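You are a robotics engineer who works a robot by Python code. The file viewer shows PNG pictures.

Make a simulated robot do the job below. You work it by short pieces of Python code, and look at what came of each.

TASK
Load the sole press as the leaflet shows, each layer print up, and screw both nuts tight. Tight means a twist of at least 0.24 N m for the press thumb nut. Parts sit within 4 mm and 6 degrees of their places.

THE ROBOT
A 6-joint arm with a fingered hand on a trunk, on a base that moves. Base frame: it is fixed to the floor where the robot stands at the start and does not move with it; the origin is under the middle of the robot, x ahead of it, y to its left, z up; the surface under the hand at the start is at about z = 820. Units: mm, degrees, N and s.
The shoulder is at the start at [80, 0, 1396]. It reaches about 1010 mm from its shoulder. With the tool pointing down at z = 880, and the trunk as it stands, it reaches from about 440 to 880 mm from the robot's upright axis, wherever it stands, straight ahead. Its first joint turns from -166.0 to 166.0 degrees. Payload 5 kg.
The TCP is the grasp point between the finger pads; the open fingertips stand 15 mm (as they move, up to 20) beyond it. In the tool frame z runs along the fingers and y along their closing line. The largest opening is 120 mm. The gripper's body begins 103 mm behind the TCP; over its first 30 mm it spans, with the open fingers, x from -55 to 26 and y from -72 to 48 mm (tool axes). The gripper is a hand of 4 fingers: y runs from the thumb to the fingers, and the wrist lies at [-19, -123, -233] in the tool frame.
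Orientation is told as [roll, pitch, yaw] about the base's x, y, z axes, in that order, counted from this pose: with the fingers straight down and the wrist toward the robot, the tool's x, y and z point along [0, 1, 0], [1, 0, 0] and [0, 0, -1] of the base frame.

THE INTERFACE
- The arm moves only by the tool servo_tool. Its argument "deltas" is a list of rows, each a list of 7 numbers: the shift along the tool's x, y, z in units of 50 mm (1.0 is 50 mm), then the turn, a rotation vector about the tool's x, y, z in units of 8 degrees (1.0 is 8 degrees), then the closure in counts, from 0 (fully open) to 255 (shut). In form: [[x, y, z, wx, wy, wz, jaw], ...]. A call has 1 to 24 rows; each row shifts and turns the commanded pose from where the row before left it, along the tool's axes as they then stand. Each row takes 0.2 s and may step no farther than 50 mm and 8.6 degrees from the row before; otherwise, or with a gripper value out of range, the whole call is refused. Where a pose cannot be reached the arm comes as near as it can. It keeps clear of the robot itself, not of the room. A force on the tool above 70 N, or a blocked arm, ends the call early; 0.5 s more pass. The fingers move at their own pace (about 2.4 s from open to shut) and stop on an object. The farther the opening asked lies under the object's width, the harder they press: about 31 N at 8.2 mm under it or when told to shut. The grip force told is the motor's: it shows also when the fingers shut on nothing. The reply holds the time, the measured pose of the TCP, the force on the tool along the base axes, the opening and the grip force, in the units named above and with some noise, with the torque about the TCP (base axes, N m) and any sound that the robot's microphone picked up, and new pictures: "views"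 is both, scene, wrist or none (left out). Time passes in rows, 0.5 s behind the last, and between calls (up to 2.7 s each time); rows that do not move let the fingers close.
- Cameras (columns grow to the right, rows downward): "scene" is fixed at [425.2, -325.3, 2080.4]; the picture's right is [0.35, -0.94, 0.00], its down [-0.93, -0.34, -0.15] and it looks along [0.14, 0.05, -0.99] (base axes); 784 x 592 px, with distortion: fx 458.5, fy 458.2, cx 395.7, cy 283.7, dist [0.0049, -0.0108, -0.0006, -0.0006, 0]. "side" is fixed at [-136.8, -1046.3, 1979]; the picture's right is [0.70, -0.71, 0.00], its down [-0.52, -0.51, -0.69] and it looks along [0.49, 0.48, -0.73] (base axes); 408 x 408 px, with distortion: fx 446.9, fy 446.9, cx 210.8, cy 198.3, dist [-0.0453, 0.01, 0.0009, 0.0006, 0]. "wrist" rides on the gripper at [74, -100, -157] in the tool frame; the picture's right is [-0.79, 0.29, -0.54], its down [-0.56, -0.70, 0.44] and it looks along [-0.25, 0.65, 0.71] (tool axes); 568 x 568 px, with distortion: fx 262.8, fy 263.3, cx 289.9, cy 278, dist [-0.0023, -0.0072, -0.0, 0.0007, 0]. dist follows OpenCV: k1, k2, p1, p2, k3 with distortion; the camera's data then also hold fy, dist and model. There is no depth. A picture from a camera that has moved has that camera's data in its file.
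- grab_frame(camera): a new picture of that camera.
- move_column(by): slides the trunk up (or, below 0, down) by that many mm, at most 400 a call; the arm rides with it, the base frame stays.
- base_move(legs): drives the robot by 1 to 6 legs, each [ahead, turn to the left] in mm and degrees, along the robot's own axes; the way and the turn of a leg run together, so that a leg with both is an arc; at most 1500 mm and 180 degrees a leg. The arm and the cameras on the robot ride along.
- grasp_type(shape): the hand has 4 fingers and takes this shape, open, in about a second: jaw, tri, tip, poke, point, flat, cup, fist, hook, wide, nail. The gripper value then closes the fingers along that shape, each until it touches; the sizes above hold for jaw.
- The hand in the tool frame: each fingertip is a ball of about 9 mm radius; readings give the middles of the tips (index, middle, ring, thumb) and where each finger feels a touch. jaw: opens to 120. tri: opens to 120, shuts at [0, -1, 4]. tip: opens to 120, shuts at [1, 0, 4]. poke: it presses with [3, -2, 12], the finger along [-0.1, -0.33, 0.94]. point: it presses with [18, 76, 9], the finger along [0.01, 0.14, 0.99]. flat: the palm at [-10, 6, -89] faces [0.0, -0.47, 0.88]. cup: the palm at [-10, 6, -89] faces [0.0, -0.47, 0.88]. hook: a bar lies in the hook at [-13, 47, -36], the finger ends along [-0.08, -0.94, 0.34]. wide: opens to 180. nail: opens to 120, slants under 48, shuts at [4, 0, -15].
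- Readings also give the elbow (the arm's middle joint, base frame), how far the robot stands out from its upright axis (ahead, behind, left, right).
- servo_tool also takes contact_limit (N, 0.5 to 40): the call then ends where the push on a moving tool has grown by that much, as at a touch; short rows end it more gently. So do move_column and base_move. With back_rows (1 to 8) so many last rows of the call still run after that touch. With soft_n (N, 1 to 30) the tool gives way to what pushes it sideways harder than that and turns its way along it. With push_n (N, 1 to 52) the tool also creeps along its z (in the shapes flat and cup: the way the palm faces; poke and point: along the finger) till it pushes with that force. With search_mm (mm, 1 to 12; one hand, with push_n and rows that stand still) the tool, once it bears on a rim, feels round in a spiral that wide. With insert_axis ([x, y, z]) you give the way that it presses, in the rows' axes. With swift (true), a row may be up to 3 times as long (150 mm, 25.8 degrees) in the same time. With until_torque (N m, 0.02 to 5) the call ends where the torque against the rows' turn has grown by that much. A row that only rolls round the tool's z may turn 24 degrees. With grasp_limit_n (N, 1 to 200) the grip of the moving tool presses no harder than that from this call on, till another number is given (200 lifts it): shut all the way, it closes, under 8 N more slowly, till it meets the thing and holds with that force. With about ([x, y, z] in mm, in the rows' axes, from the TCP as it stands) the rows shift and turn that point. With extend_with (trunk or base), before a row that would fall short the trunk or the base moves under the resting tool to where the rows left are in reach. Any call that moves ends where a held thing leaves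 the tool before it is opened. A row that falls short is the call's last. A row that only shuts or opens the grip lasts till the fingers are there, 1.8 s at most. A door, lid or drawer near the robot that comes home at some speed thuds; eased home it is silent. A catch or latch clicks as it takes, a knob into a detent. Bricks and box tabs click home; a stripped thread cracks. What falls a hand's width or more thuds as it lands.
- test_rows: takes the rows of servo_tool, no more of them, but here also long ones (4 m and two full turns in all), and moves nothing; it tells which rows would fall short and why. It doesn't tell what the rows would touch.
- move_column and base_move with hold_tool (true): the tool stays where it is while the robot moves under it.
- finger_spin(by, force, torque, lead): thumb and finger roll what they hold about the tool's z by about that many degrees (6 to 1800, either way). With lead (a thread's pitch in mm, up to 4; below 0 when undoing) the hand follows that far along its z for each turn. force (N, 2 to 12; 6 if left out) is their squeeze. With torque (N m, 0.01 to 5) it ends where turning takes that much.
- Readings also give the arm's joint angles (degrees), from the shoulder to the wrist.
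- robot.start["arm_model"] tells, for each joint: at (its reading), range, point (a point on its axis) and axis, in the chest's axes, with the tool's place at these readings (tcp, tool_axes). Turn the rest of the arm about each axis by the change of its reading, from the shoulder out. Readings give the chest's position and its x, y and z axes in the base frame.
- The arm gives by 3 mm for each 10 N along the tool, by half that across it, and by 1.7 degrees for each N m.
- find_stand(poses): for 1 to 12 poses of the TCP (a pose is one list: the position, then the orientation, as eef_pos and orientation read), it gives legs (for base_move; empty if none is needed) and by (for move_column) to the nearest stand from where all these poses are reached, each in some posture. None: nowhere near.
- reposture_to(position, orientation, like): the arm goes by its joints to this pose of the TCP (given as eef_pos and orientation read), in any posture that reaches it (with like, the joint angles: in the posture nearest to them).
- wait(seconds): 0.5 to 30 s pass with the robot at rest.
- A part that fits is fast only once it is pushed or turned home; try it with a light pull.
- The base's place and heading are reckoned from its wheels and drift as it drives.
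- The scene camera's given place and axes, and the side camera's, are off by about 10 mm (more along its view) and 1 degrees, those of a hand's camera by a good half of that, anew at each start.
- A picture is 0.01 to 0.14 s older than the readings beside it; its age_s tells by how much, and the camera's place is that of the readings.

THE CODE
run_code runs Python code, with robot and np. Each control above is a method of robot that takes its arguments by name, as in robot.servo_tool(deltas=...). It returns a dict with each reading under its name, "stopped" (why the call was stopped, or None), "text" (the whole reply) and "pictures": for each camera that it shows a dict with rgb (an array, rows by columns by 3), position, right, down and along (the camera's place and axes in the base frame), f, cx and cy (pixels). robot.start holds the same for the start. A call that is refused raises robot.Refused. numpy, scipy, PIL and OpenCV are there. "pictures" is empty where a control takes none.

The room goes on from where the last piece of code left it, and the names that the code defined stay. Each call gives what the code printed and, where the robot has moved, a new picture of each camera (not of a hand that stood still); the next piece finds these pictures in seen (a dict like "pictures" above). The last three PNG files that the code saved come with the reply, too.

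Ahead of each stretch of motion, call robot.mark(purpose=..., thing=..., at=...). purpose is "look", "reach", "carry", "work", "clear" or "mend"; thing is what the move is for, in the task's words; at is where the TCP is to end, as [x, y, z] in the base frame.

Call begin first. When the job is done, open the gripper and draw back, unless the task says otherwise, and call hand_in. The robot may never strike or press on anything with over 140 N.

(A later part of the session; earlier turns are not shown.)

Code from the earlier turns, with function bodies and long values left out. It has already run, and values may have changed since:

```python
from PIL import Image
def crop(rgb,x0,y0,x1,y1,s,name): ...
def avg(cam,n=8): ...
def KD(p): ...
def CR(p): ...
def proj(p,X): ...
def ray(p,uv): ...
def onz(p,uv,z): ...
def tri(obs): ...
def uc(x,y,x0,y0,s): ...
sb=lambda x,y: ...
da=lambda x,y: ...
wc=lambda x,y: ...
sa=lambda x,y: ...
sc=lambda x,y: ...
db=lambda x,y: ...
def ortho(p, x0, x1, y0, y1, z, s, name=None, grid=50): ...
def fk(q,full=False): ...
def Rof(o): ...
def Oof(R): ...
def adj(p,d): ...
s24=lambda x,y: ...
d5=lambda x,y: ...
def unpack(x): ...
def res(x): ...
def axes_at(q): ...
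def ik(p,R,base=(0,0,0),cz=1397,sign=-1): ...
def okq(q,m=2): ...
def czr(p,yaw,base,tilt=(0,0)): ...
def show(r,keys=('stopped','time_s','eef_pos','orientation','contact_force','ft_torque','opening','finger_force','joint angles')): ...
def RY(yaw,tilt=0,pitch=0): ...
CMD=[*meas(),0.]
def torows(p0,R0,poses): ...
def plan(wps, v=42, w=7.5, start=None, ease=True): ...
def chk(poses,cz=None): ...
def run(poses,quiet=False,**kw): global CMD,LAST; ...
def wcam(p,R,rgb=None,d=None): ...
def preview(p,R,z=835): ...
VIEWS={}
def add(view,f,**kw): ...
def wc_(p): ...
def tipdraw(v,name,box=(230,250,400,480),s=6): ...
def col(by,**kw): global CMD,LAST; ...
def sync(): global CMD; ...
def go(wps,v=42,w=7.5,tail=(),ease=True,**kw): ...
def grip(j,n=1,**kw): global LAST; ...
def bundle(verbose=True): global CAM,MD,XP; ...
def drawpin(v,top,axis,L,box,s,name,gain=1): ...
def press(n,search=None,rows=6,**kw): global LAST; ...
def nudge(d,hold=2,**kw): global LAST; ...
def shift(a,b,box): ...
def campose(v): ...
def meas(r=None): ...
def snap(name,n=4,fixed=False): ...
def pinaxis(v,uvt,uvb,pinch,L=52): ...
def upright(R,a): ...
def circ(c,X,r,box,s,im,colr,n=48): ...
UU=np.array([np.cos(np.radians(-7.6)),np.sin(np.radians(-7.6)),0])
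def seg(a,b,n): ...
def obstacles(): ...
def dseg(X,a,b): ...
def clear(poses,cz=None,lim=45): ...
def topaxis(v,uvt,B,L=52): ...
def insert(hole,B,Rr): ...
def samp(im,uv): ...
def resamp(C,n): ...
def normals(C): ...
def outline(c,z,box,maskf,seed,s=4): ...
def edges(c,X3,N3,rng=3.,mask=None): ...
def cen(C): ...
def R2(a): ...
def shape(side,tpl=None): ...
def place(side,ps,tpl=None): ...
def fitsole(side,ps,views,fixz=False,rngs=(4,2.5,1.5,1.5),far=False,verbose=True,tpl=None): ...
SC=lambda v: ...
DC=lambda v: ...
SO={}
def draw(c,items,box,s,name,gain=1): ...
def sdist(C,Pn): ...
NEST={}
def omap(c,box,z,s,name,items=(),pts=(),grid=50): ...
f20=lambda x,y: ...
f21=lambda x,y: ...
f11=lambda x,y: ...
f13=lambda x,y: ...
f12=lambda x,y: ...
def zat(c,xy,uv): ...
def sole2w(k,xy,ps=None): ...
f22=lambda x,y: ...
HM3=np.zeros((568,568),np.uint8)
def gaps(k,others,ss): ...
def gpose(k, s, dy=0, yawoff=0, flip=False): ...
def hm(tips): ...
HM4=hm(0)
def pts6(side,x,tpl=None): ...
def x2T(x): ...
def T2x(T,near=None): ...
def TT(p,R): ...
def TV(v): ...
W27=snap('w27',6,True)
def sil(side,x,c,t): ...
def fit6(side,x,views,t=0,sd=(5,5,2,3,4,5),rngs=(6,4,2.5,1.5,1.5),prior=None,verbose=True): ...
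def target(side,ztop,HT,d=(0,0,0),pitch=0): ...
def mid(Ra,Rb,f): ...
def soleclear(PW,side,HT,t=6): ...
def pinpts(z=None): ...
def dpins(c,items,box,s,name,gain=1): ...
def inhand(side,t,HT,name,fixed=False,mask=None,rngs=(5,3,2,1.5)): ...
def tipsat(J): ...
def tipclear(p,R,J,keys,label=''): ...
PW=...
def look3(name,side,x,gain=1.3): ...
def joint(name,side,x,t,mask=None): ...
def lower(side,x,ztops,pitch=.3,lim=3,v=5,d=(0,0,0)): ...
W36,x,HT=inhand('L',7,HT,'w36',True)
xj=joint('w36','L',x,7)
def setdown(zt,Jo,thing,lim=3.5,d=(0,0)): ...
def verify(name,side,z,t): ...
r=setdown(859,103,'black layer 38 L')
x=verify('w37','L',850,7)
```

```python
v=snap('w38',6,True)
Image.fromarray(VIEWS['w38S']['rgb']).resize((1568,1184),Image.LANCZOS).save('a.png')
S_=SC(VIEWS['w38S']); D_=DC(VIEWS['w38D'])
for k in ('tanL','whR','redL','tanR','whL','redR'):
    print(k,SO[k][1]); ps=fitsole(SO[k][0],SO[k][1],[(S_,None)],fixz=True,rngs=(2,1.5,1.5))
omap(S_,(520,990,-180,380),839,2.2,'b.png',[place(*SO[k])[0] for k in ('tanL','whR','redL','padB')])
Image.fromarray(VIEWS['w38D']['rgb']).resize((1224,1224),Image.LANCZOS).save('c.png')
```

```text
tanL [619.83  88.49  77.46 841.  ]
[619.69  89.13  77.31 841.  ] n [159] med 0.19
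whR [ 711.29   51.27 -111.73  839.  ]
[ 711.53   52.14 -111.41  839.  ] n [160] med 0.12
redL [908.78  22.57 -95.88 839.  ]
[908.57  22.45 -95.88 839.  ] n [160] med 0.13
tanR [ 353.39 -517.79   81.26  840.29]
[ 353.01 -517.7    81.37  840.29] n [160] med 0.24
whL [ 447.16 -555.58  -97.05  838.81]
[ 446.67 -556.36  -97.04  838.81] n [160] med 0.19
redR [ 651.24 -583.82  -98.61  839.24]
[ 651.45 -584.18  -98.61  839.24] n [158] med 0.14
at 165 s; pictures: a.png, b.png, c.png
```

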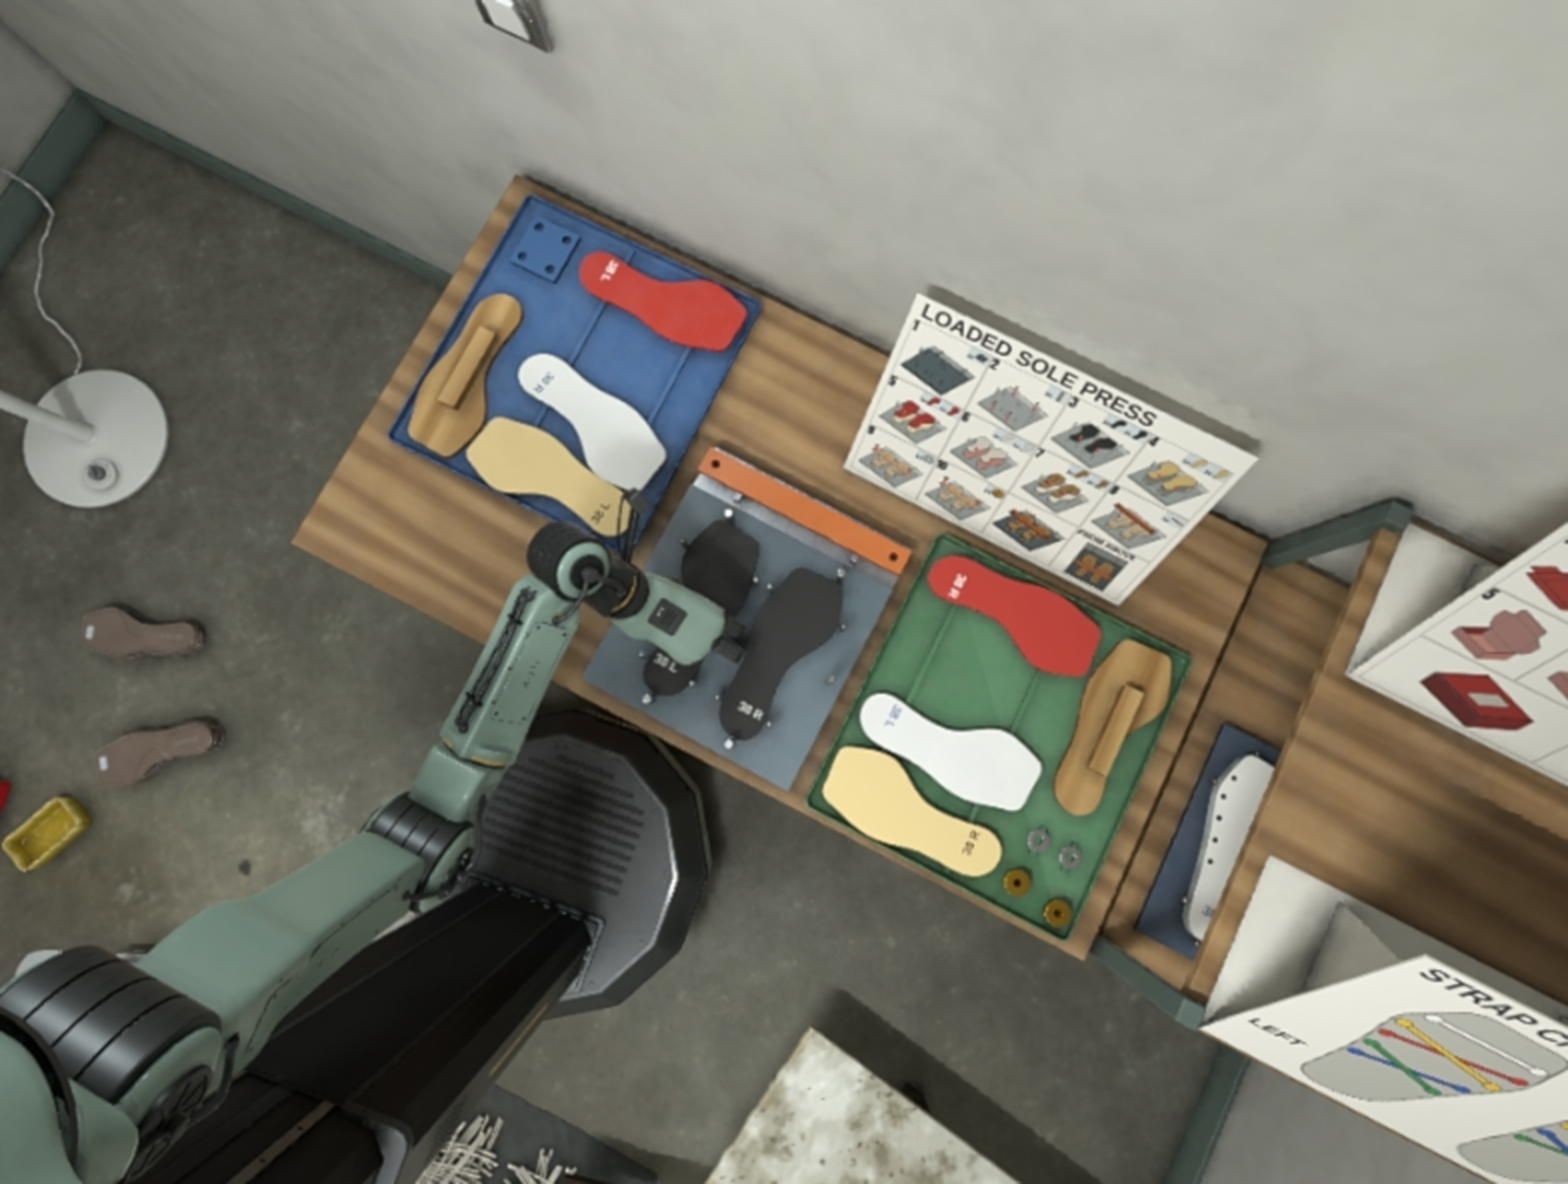

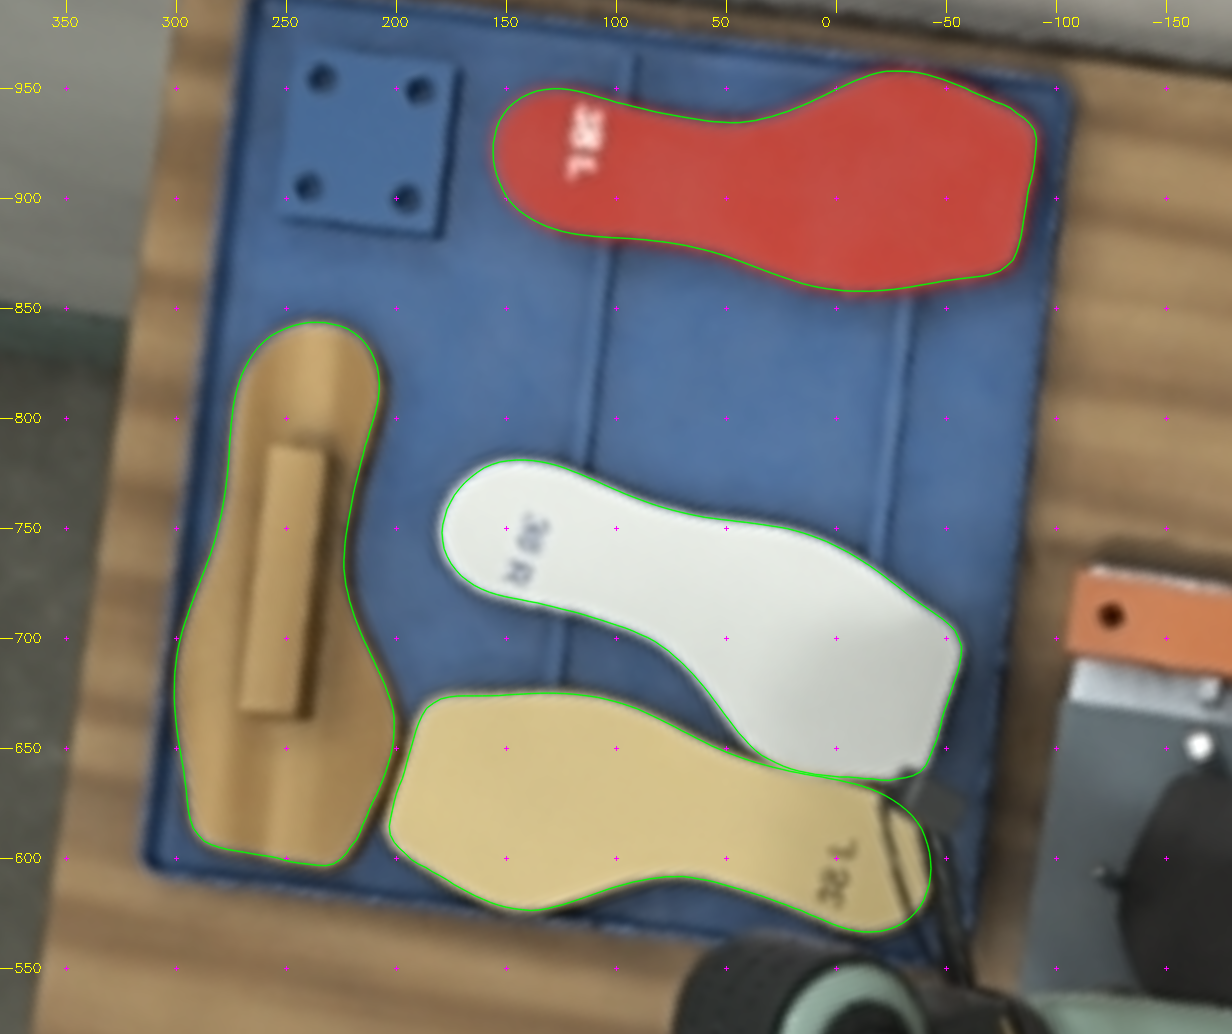

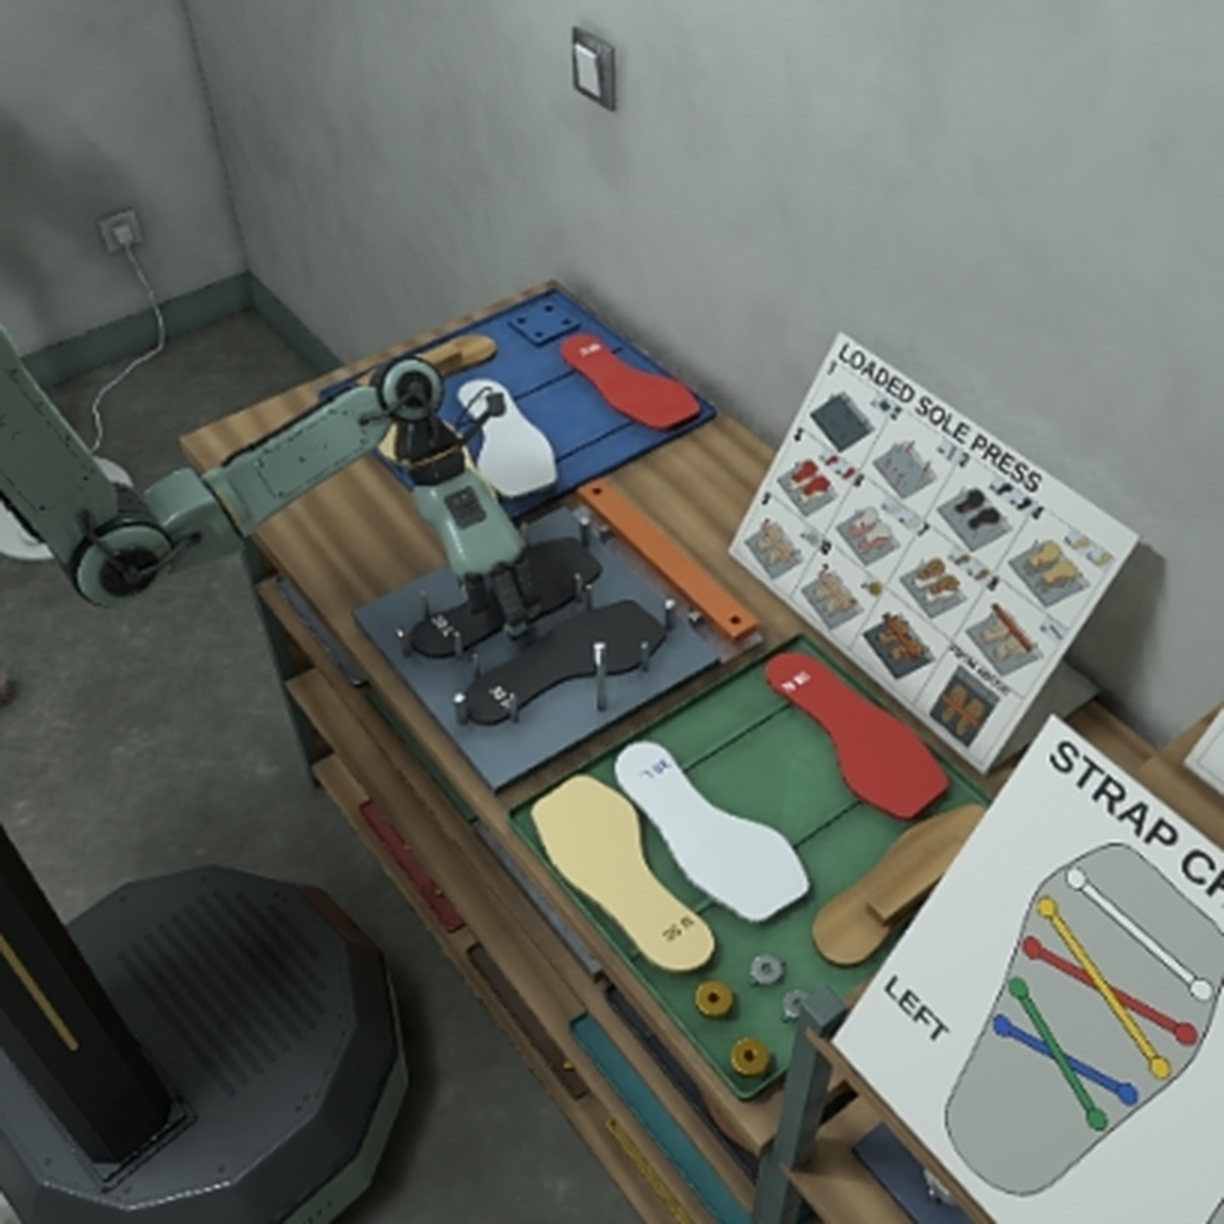

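```python
SO['tanL']=('L',np.array([619.75,88.8,77.4,841.])); SO['whR']=('R',np.array([711.4,51.7,-111.55,839.]))
for k in ('blkR','blkL'): SO.pop(k,None)
def contacts(k,xy,yaw):
    # where the three tips meet the outline when closing, and the angle between normal and closing line
    X,N=place(*SO[k]); R=RY(yaw); out=[]
    for tx,sg in ((10.4,1),(-11.7,1),(0,-1)):
        t=np.arange(70,0,-.25); Q=np.array(xy)+tx*R[:2,0]+sg*t[:,None]*R[:2,1]; d=sdist(X,Q); i=np.argmax(d<9)
        j=np.argmin(np.linalg.norm(X[:,:2]-Q[i],axis=1)); a=np.degrees(np.arctan2(np.cross(sg*R[:2,1],N[j,:2]),sg*R[:2,1]@N[j,:2]))
        out.append((round(t[i]-9,1),round(a)))
    return out
for s in (-45,-35,-28,-20,-10,0):
    for yo in (-8,0,8):
        xy,yaw,w=gpose('tanL',s,0,yo); print(s,yo,np.round(xy,1),round(yaw,1),round(w,1),contacts('tanL',xy,yaw))
def rimd(P,u): return np.round(np.atleast_2d(P)[:,:3]@UU-u,1)
print(UU)
best=[]
for y in range(60,96,4):
  for yaw in (-12,-6,0,6):
    b=None
    for x in np.arange(622,640,1.):
      for J in range(60,100,3):
        Tw=np.array([x,y,840])+tipsat(J)@RY(yaw).T
        dt=sdist(place(*SO['tanL'])[0],Tw[:,:2]); dw=sdist(place(*SO['whR'])[0],Tw[:2,:2]); dr=Tw[2]@UU-556
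        m=min(dt.min()-9,dw.min()-11.5,dr-10)
        if b is None or m>b[0]: b=(round(m,1),x,J)
    print(y,yaw,b,end=' | ')
  print()
```

```text
-45 -8 [615.6  43.6] -20.6 57.5 [(np.float64(28.0), 1), (np.float64(30.0), 8), (np.float64(28.8), 6)]
-45 0 [615.6  43.6] -12.6 57.5 [(np.float64(30.0), -8), (np.float64(28.2), -1), (np.float64(28.8), -4)]
-45 8 [615.6  43.6] -4.6 57.5 [(np.float64(32.8), -19), (np.float64(27.0), -11), (np.float64(29.2), -12)]
-35 -8 [618.5  53.2] -20.6 58.3 [(np.float64(28.8), -3), (np.float64(29.5), 5), (np.float64(29.8), 12)]
-35 0 [618.5  53.2] -12.6 58.3 [(np.float64(31.0), -13), (np.float64(27.8), -4), (np.float64(29.0), 1)]
-35 8 [618.5  53.2] -4.6 58.3 [(np.float64(34.5), -23), (np.float64(27.0), -15), (np.float64(29.5), -10)]
-28 -8 [620.4  60. ] -20.6 59.7 [(np.float64(30.0), -6), (np.float64(29.5), 2), (np.float64(31.2), 21)]
-28 0 [620.4  60. ] -12.6 59.7 [(np.float64(32.5), -15), (np.float64(28.0), -7), (np.float64(29.8), 4)]
-28 8 [620.4  60. ] -4.6 59.7 [(np.float64(36.0), -23), (np.float64(27.5), -17), (np.float64(30.0), -6)]
-20 -8 [622.3  67.7] -20.6 63.0 [(np.float64(31.8), -7), (np.float64(30.2), 0), (np.float64(34.0), 30)]
-20 0 [622.3  67.7] -12.6 63.0 [(np.float64(34.5), -15), (np.float64(29.0), -9), (np.float64(31.5), 17)]
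-20 8 [622.3  67.7] -4.6 63.0 [(np.float64(38.0), -22), (np.float64(28.8), -21), (np.float64(30.8), 2)]
-10 -8 [624.2  77.6] -20.6 68.7 [(np.float64(34.8), -6), (np.float64(32.2), -5), (np.float64(38.8), 36)]
-10 0 [624.2  77.6] -12.6 68.7 [(np.float64(37.2), -14), (np.float64(31.5), -14), (np.float64(35.0), 24)]
-10 8 [624.2  77.6] -4.6 68.7 [(np.float64(40.8), -20), (np.float64(31.8), -23), (np.float64(33.2), 12)]
0 -8 [625.4  87.5] -20.6 75.9 [(np.float64(38.0), -5), (np.float64(35.5), -7), (np.float64(44.0), 40)]
0 0 [625.4  87.5] -12.6 75.9 [(np.float64(40.5), -10), (np.float64(35.0), -15), (np.float64(39.0), 29)]
0 8 [625.4  87.5] -4.6 75.9 [(np.float64(43.2), -13), (np.float64(35.5), -22), (np.float64(36.2), 18)]
[ 0.99 -0.13  0.  ]
60 -12 (np.float64(-19.6), np.float64(622.0), 99) | 60 -6 (np.float64(-17.3), np.float64(622.0), 99) | 60 0 (np.float64(-14.5), np.float64(622.0), 99) | 60 6 (np.float64(-11.3), np.float64(622.0), 99) | 
64 -12 (np.float64(-16.5), np.float64(622.0), 99) | 64 -6 (np.float64(-14.1), np.float64(622.0), 99) | 64 0 (np.float64(-11.3), np.float64(622.0), 99) | 64 6 (np.float64(-8.1), np.float64(622.0), 99) | 
68 -12 (np.float64(-13.3), np.float64(622.0), 99) | 68 -6 (np.float64(-11.0), np.float64(622.0), 99) | 68 0 (np.float64(-8.1), np.float64(622.0), 99) | 68 6 (np.float64(-5.8), np.float64(622.0), 93) | 
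72 -12 (np.float64(-10.1), np.float64(622.0), 99) | 72 -6 (np.float64(-7.7), np.float64(622.0), 99) | 72 0 (np.float64(-5.5), np.float64(623.0), 99) | 72 6 (np.float64(-4.5), np.float64(626.0), 96) | 
76 -12 (np.float64(-7.0), np.float64(622.0), 99) | 76 -6 (np.float64(-5.5), np.float64(623.0), 99) | 76 0 (np.float64(-3.9), np.float64(625.0), 96) | 76 6 (np.float64(-3.3), np.float64(627.0), 87) | 
80 -12 (np.float64(-4.9), np.float64(624.0), 99) | 80 -6 (np.float64(-3.7), np.float64(626.0), 99) | 80 0 (np.float64(-2.7), np.float64(628.0), 96) | 80 6 (np.float64(-2.1), np.float64(631.0), 93) | 
84 -12 (np.float64(-3.5), np.float64(626.0), 99) | 84 -6 (np.float64(-2.2), np.float64(628.0), 99) | 84 0 (np.float64(-1.5), np.float64(630.0), 93) | 84 6 (np.float64(-0.9), np.float64(632.0), 87) | 
88 -12 (np.float64(-2.8), np.float64(628.0), 96) | 88 -6 (np.float64(-1.9), np.float64(629.0), 96) | 88 0 (np.float64(-0.9), np.float64(631.0), 90) | 88 6 (np.float64(-0.1), np.float64(633.0), 81) | 
92 -12 (np.float64(-3.7), np.float64(629.0), 90) | 92 -6 (np.float64(-2.7), np.float64(631.0), 87) | 92 0 (np.float64(-1.6), np.float64(633.0), 81) | 92 6 (np.float64(-0.7), np.float64(635.0), 72) |
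at 165 s; pictures: none, as the robot has not moved
```

```python
sync(); p0,R0=CMD[0].copy(),CMD[1]
def fingclear(PW,keys=('studL','studR','pins')):
    O=obstacles(); best={}
    for i,(p,R,j) in enumerate(PW):
        for n,t in enumerate(tipsat(j)):
            a=p+R@t; b=p+R@(t*[1,1,0]+[0,0,-60])
            for k in keys:
                d=dseg(O[k][0],a,b)-O[k][1]-11
                if d<best.get((n,k),(1e9,))[0]: best[n,k]=(round(d),i)
    print('finger clearance',{k:v for k,v in best.items() if v[0]<30})
W=[(p0+[0,0,62],R0,103),(p0+[6,2,118],RY(-97),103),([565,-70,986],RY(-58),84),([626,68,930],RY(-4),84),([633,86,868],RY(5),84)]
PW=plan(W); chk(PW); clear(PW); fingclear(PW)
robot.mark(purpose='clear',thing='black left layer',at=[float(v) for v in W[1][0]])
n=4; print([np.round(p,0) for p,_,_ in PW[:6]])
```

```text
18 rows; q min [  -8.    6.    0.   93.  -40. -112.    2.] max [  8.  10.   0. 114.  -2. -64.  87.]
clearance {('wrist', 'studL'): (42, 0), ('palm2', 'studL'): (42, 0)}
finger clearance {(2, 'studL'): (20, 4)}
[array([ 501., -181.,  883.]), array([ 501., -181.,  924.]), array([ 504., -180.,  966.]), array([ 512., -175.,  980.]), array([ 522., -158.,  983.]), array([ 534., -134.,  984.])]
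at 165 s; pictures: none, as the robot has not moved
```

```python
robot.mark(purpose='clear',thing='black left layer',at=[float(v) for v in p0+[0,0,108]])
r=go([(p0+[0,0,108],R0,103)],v=46,ease=False,quiet=True)
robot.mark(purpose='reach',thing='tan left layer',at=[633.,86.,847.])
r=go([(p0+[14,10,122],RY(-92),103),([565,-70,986],RY(-58),84),([626,68,930],RY(-4),84),([633,86,868],RY(5),84)])
v=snap('w39',6,True); c=wc_(v)
for k in ('tanL','whR'):
    print(k); ps=fitsole(*SO[k],[(c,HM3)],fixz=True,rngs=(4,2.5,1.5,1.5))
draw(c,[place(*SO[k])[0] for k in ('tanL','whR')],(60,120,520,568),2.6,'a.png',1.0)
print(v['tips'], tipsat(84))
x=fit6('L',[*NEST['L'][:2],850.5,0,0,NEST['L'][2]],[(SC(VIEWS['w39S']),None),(DC(VIEWS['w39D']),None)],t=7,rngs=(2,1.5)); print(x[[0,1,5]]-NEST['L'])
```

```text
stopped=None | time_s=169.3 | eef_pos=[631.8, 89.6, 868.5] | orientation=[-0.1, -0.1, 5.1] | contact_force=[-0.9, -0.7, 0.2] | ft_torque=[0.0, -0.05, 0.02] | opening=78.9 | finger_force=0.0 | joint angles=[-7.9, 7.8, 0.0, 93.7, -2.0, -64.5, 3.0] | cz 1470.8
  err [-2.64  2.88  1.63] [-0.23 -0.17  0.2 ]
tanL
[619.06  86.57  77.35 841.  ] n [120] med 0.18
whR
[ 711.12   50.38 -111.35  839.  ] n [49] med 0.1
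[[ 11.2  49.5   4.1]
 [-11.7  49.7   4.9]
 [-33.1  -8.4 -64.6]
 [ -1.9 -50.    4.1]] [[ 10.4   49.44   4.7 ]
 [-11.7   48.44   4.8 ]
 [  0.1  -50.54   3.2 ]]
[ 522.89 -177.66  850.6     0.4    -0.51   -7.72] n [151, 150] med 0.12
[1.18 0.07 0.38]
at 169 s; pictures: scene, wrist, side, a.png
```

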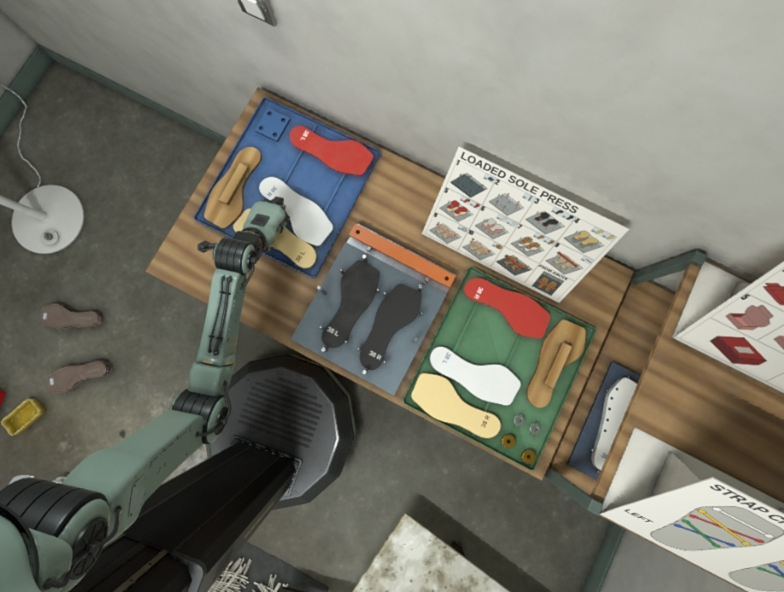

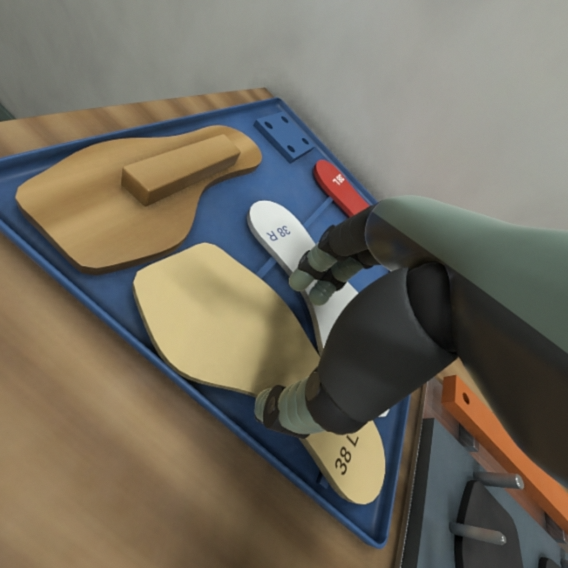

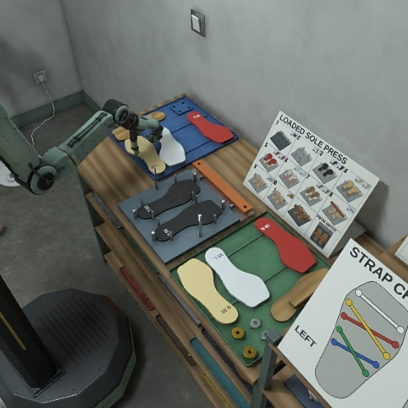

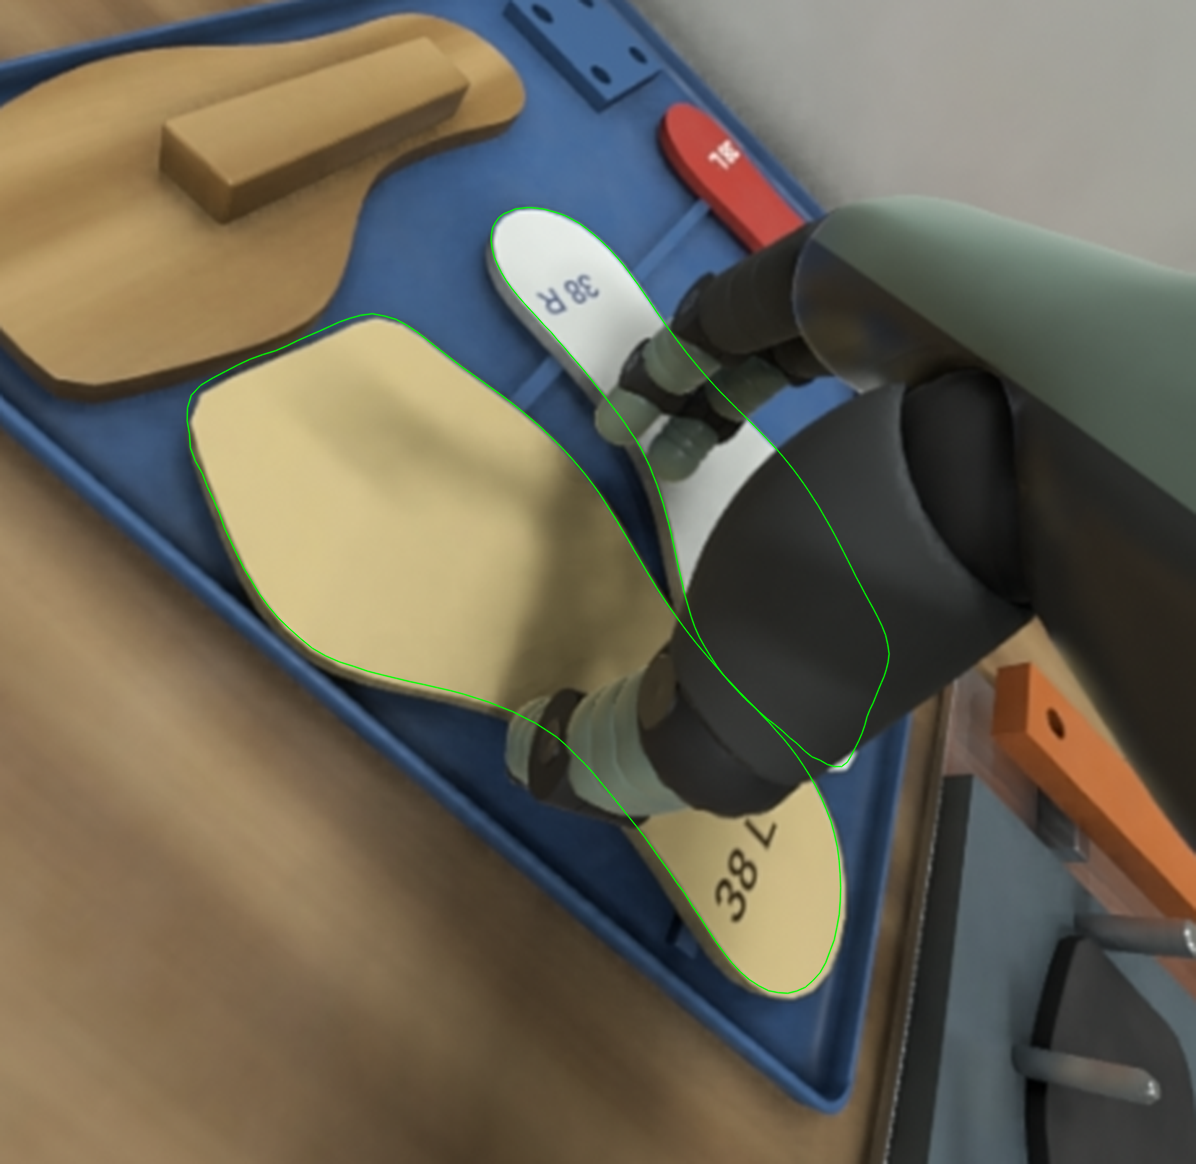

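```python
SO['tanL']=('L',np.array([619.2,87.0,77.35,841.])); SO['whR']=('R',np.array([711.2,50.6,-111.4,839.]))
Tw=tipclear(np.array([632.5,84.5,847]),RY(5),84,['tanL','whR']); print(Tw, rimd(Tw[2],554))
r=go([([632.5,84.5,858],RY(5),84),([632.5,84.5,846.5],RY(5),84)],v=5.5,ease=False,contact_limit=3)
print(r.get('touch'), r['fingertips'])
if not r['stopped']:
    robot.mark(purpose='work',thing='white right layer (ease it aside to free the tan left layer)',at=[642.,74.,846.5])
    A=np.array([632.5,84.5,846.5]); B=np.array([642,73.5,846.5])
    PW=[(A+(B-A)*f,RY(5-9*f),84+(36-84)*f) for f in (.2,.4,.6,.8,1)]
    for p,R,j in PW: print(np.round(p+tipsat(j)@R.T,1)[:,:2].tolist())
    r=run(PW,contact_limit=6)
    v=snap('w40',6,True); c=wc_(v)
    ps=fitsole(*SO['tanL'],[(c,HM3)],fixz=True,rngs=(4,2.5,1.5,1.5))
    omap(SC(VIEWS['w40S']),(520,990,-180,380),839,2.2,'b.png',[place(*SO[k])[0] for k in ('tanL','whR')])
```

```text
{'tanL': [9.8, 18.0, 8.3], 'whR': [23.3, 10.3, 80.2]}
[[680.84  99.17 842.3 ]
 [681.77  77.07 842.2 ]
 [582.15  80.2  843.8 ]] [12.4]
stopped=stopped in row 5: the force on the tool changed by as much as was asked; the commanded pose now lies on the row's line, as far along as the tool got | time_s=171.1 | eef_pos=[633.4, 83.9, 847.4] | orientation=[0.4, 0.1, 5.0] | contact_force=[0.3, -0.3, 1.0] | ft_torque=[0.0, 0.02, 0.01] | opening=79.3 | finger_force=0.0 | joint angles=[-6.9, 7.9, 0.0, 89.9, -0.9, -60.9, 2.2] | cz 1470.7
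  err [ 0.61 -0.09  0.74] [0.38 0.1  0.12]
[None, None, None, [-0.8, -42.1, 7.1]] [[11.2, 49.5, 4.1], [-11.7, 49.7, 4.9], [-33.1, -8.4, -64.6], [0.2, -50.7, 3.1]]
at 171 s; pictures: scene, wrist, side
```

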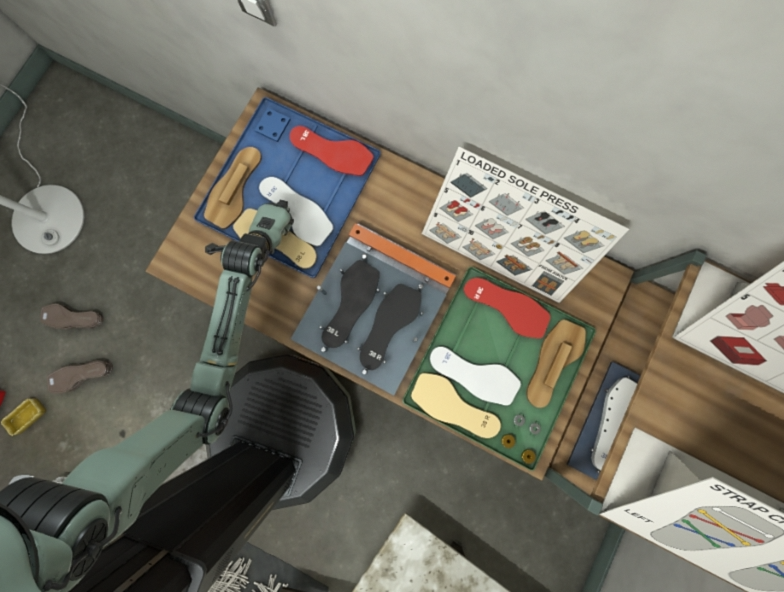

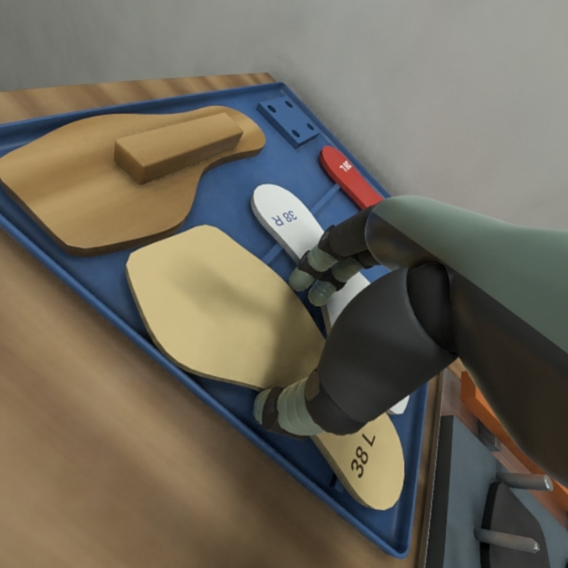

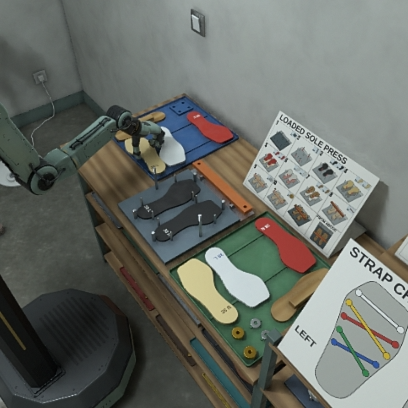

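```python
robot.mark(purpose='work',thing='white right layer (eased aside to free the tan left layer)',at=[642.,72.,846.7])
sync(); A=CMD[0].copy(); B=np.array([641.5,72,846.7])
PW=[(A+(B-A)*f,RY(5-9*f),84+(35-84)*g) for f,g in ((.12,.25),(.34,.45),(.56,.65),(.78,.85),(1,1))]
for p,R,j in PW: print(np.round(p+tipsat(j)@R.T,1)[:,:2].tolist())
r=run(PW,contact_limit=6); print(r.get('touch'))
v=snap('w40',6,True); c=wc_(v)
ps=fitsole(*SO['tanL'],[(c,HM3)],fixz=True,rngs=(4,2.5,1.5,1.5))
omap(SC(VIEWS['w40S']),(520,990,-180,380),839,2.2,'b.png',[place(*SO[k])[0] for k in ('tanL','whR')])
```

```text
[[685.6, 96.9], [686.1, 74.8], [580.8, 79.4]]
[[690.2, 92.4], [690.0, 70.3], [580.3, 78.4]]
[[694.7, 87.8], [693.7, 65.7], [579.8, 77.6]]
[[699.2, 83.0], [697.4, 61.0], [579.4, 77.0]]
[[703.0, 78.1], [700.5, 56.1], [579.6, 76.4]]
stopped=None | time_s=172.6 | eef_pos=[641.7, 71.7, 846.5] | orientation=[0.0, 0.2, -4.0] | contact_force=[-1.0, 0.9, 1.3] | ft_torque=[-0.01, -0.12, 0.08] | opening=105.1 | finger_force=0.0 | joint angles=[-8.1, 8.8, 0.0, 88.7, -8.2, -61.4, 13.6] | cz 1470.8
  err [-0.4   2.07  0.27] [-0.08  0.    0.14]
[None, [-15.6, 71.1, 8.8], None, None]
[619.04  88.33  77.42 841.  ] n [123] med 0.22
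at 173 s; pictures: scene, wrist, side, b.png
```

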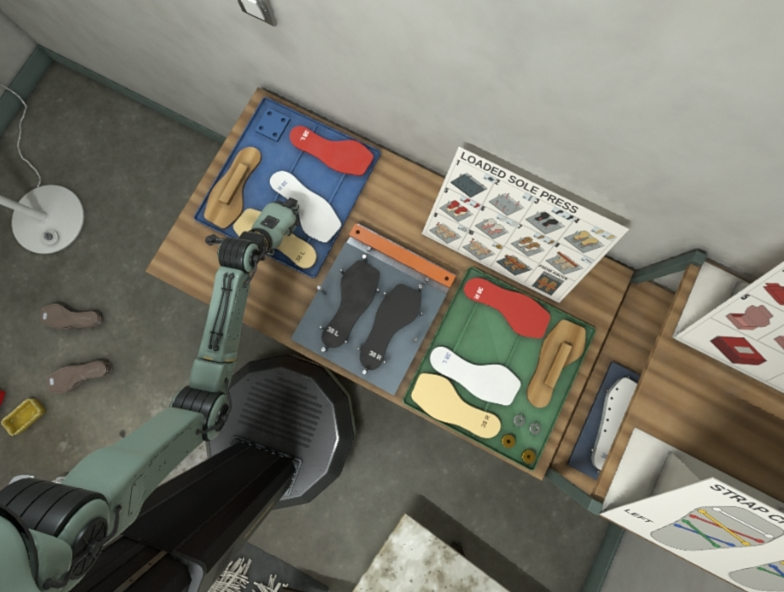

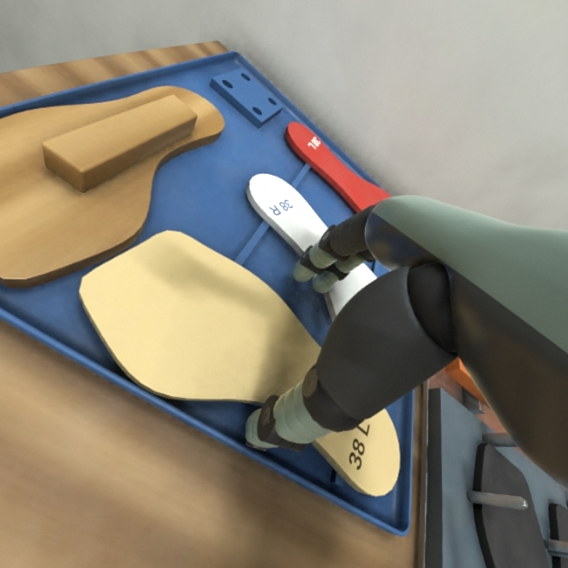

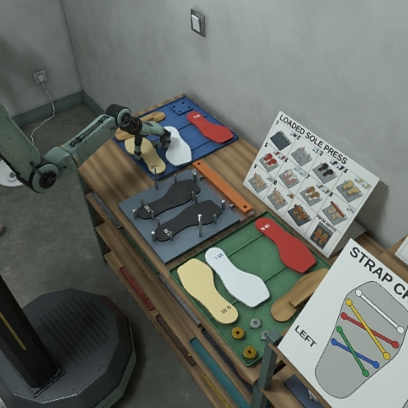

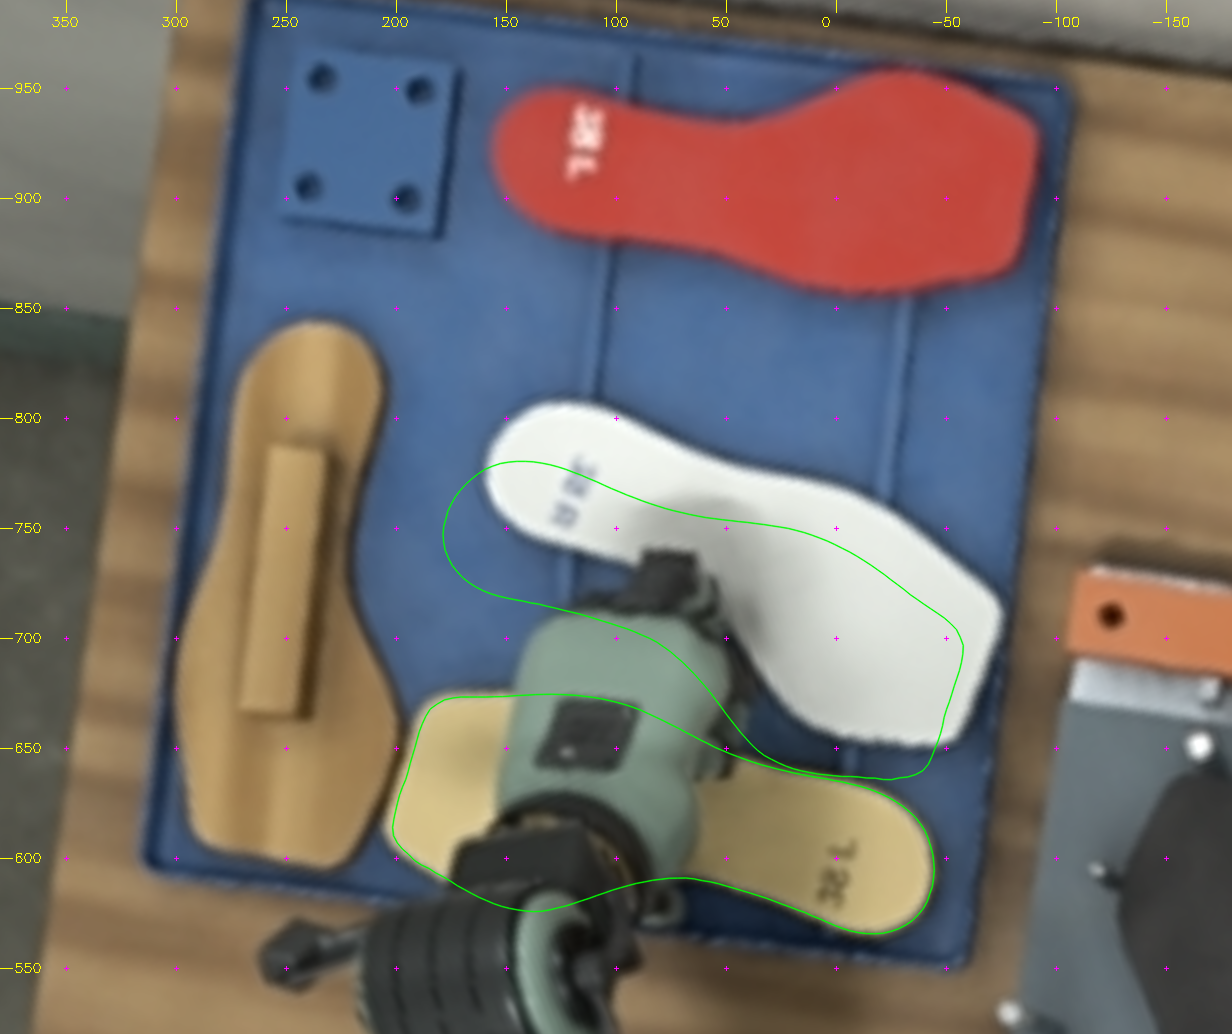

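```python
ps=fitsole('R',[731,33,-113.5,839],[(SC(VIEWS['w40S']),None)],fixz=True,rngs=(4,2.5,1.5,1.5)); SO['whR']=('R',ps)
SO['tanL']=('L',np.array([619.2,88.2,77.4,841.]))
xy,yaw,w=gpose('tanL',-25,3.5); print(xy,yaw,w,contacts('tanL',xy,yaw))
sync(); A=CMD[0].copy(); B=np.r_[xy,841.0]
PW=[(np.r_[(A+(B-A)*f)[:2],z],RY(-4+(yaw+4)*f),35+(100-35)*g) for f,g,z in ((.18,.25,846.5),(.42,.5,846.3),(.66,.75,845.5),(.88,1,844),(1,1,842),(1,1,840.8))]
for p,R,j in PW: Tw=tipclear(p,R,j,['tanL','whR']); print(rimd(Tw[2],554))
```

```text
[ 731.77   32.45 -115.02  839.  ] n [153] med 0.19
[624.05  61.5 ] -12.600000000000023 60.60821723940386 [(np.float64(29.5), -15), (np.float64(24.8), -8), (np.float64(33.8), 10)]
 {'tanL': [31.6, 38.3, 10.8], 'whR': [27.2, 12.9, 104.4]}
[10.7]
 {'tanL': [26.5, 32.8, 11.0], 'whR': [29.3, 14.1, 103.7]}
[10.9]
 {'tanL': [21.4, 27.1, 11.1], 'whR': [30.7, 15.3, 102.8]}
[11.1]
 {'tanL': [16.4, 21.0, 10.8], 'whR': [31.8, 17.0, 101.5]}
[11.6]
 {'tanL': [15.7, 19.6, 12.7], 'whR': [30.9, 16.7, 102.7]}
[9.9]
 {'tanL': [15.7, 19.6, 12.7], 'whR': [30.9, 16.7, 102.7]}
[9.9]
at 173 s; pictures: none, as the robot has not moved
```

```python
xy,yaw,w=gpose('tanL',-25,4.5); B=np.r_[xy,841.0]
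robot.mark(purpose='reach',thing='tan left layer',at=[float(v) for v in B])
PW=[(np.r_[(A+(B-A)*f)[:2],z],RY(-4+(yaw+4)*f),35+(101-35)*g) for f,g,z in ((.18,.25,846.5),(.42,.5,846.3),(.66,.75,845.5),(.88,1,844),(1,1,842),(1,1,840.8))]
r=run(PW,contact_limit=5); print(r.get('touch'))
if not r['stopped']:
    r=grip(255,1,grasp_limit_n=20)
    v=snap('w41',6,False); ps=SO['tanL'][1]
    x=fit6('L',[ps[0]+4,ps[1],841,0,0,ps[2]],[(wc_(v),HM4)],t=0); HT=np.linalg.inv(TV(v))@x2T(x); print(T2x(HT))
    draw(wc_(v),[pts6('L',x)[0]],(60,120,520,568),2.6,'a.png',1.0)
```

```text
stopped=None | time_s=174.3 | eef_pos=[625.3, 58.3, 840.4] | orientation=[-0.1, 0.1, -12.7] | contact_force=[0.8, -0.6, -0.3] | ft_torque=[0.05, -0.01, 0.04] | opening=72.3 | finger_force=0.2 | joint angles=[-9.0, 6.6, 0.0, 90.6, -14.5, -63.2, 24.4] | cz 1470.8
  err [ 0.45 -3.09 -0.06] [-0.03  0.18 -0.19]
None
stopped=None | time_s=175.4 | eef_pos=[625.6, 58.4, 840.6] | orientation=[-0.1, 0.1, -12.7] | contact_force=[1.8, 0.1, 0.1] | ft_torque=[0.01, 0.02, 0.03] | opening=59.9 | finger_force=6.9 | joint angles=[-9.0, 6.6, 0.0, 90.6, -14.5, -63.2, 24.4] | cz 1470.8
  tips [[10.7, 38.1, 5.1], [-11.1, 31.7, 5.4], [-33.4, -8.0, -65.4], [-0.1, -45.4, 3.6]] {'touch': [None, [-10.2, 24.6, 4.8], None, [1.9, -36.6, 3.2]]}
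[620.75  87.23 840.39  -0.66   0.15  77.62] n [99] med 0.21
[ 27.09 -11.29   0.58 179.2   -0.09  -0.4 ]
at 175 s; pictures: scene, wrist, side, a.png
```

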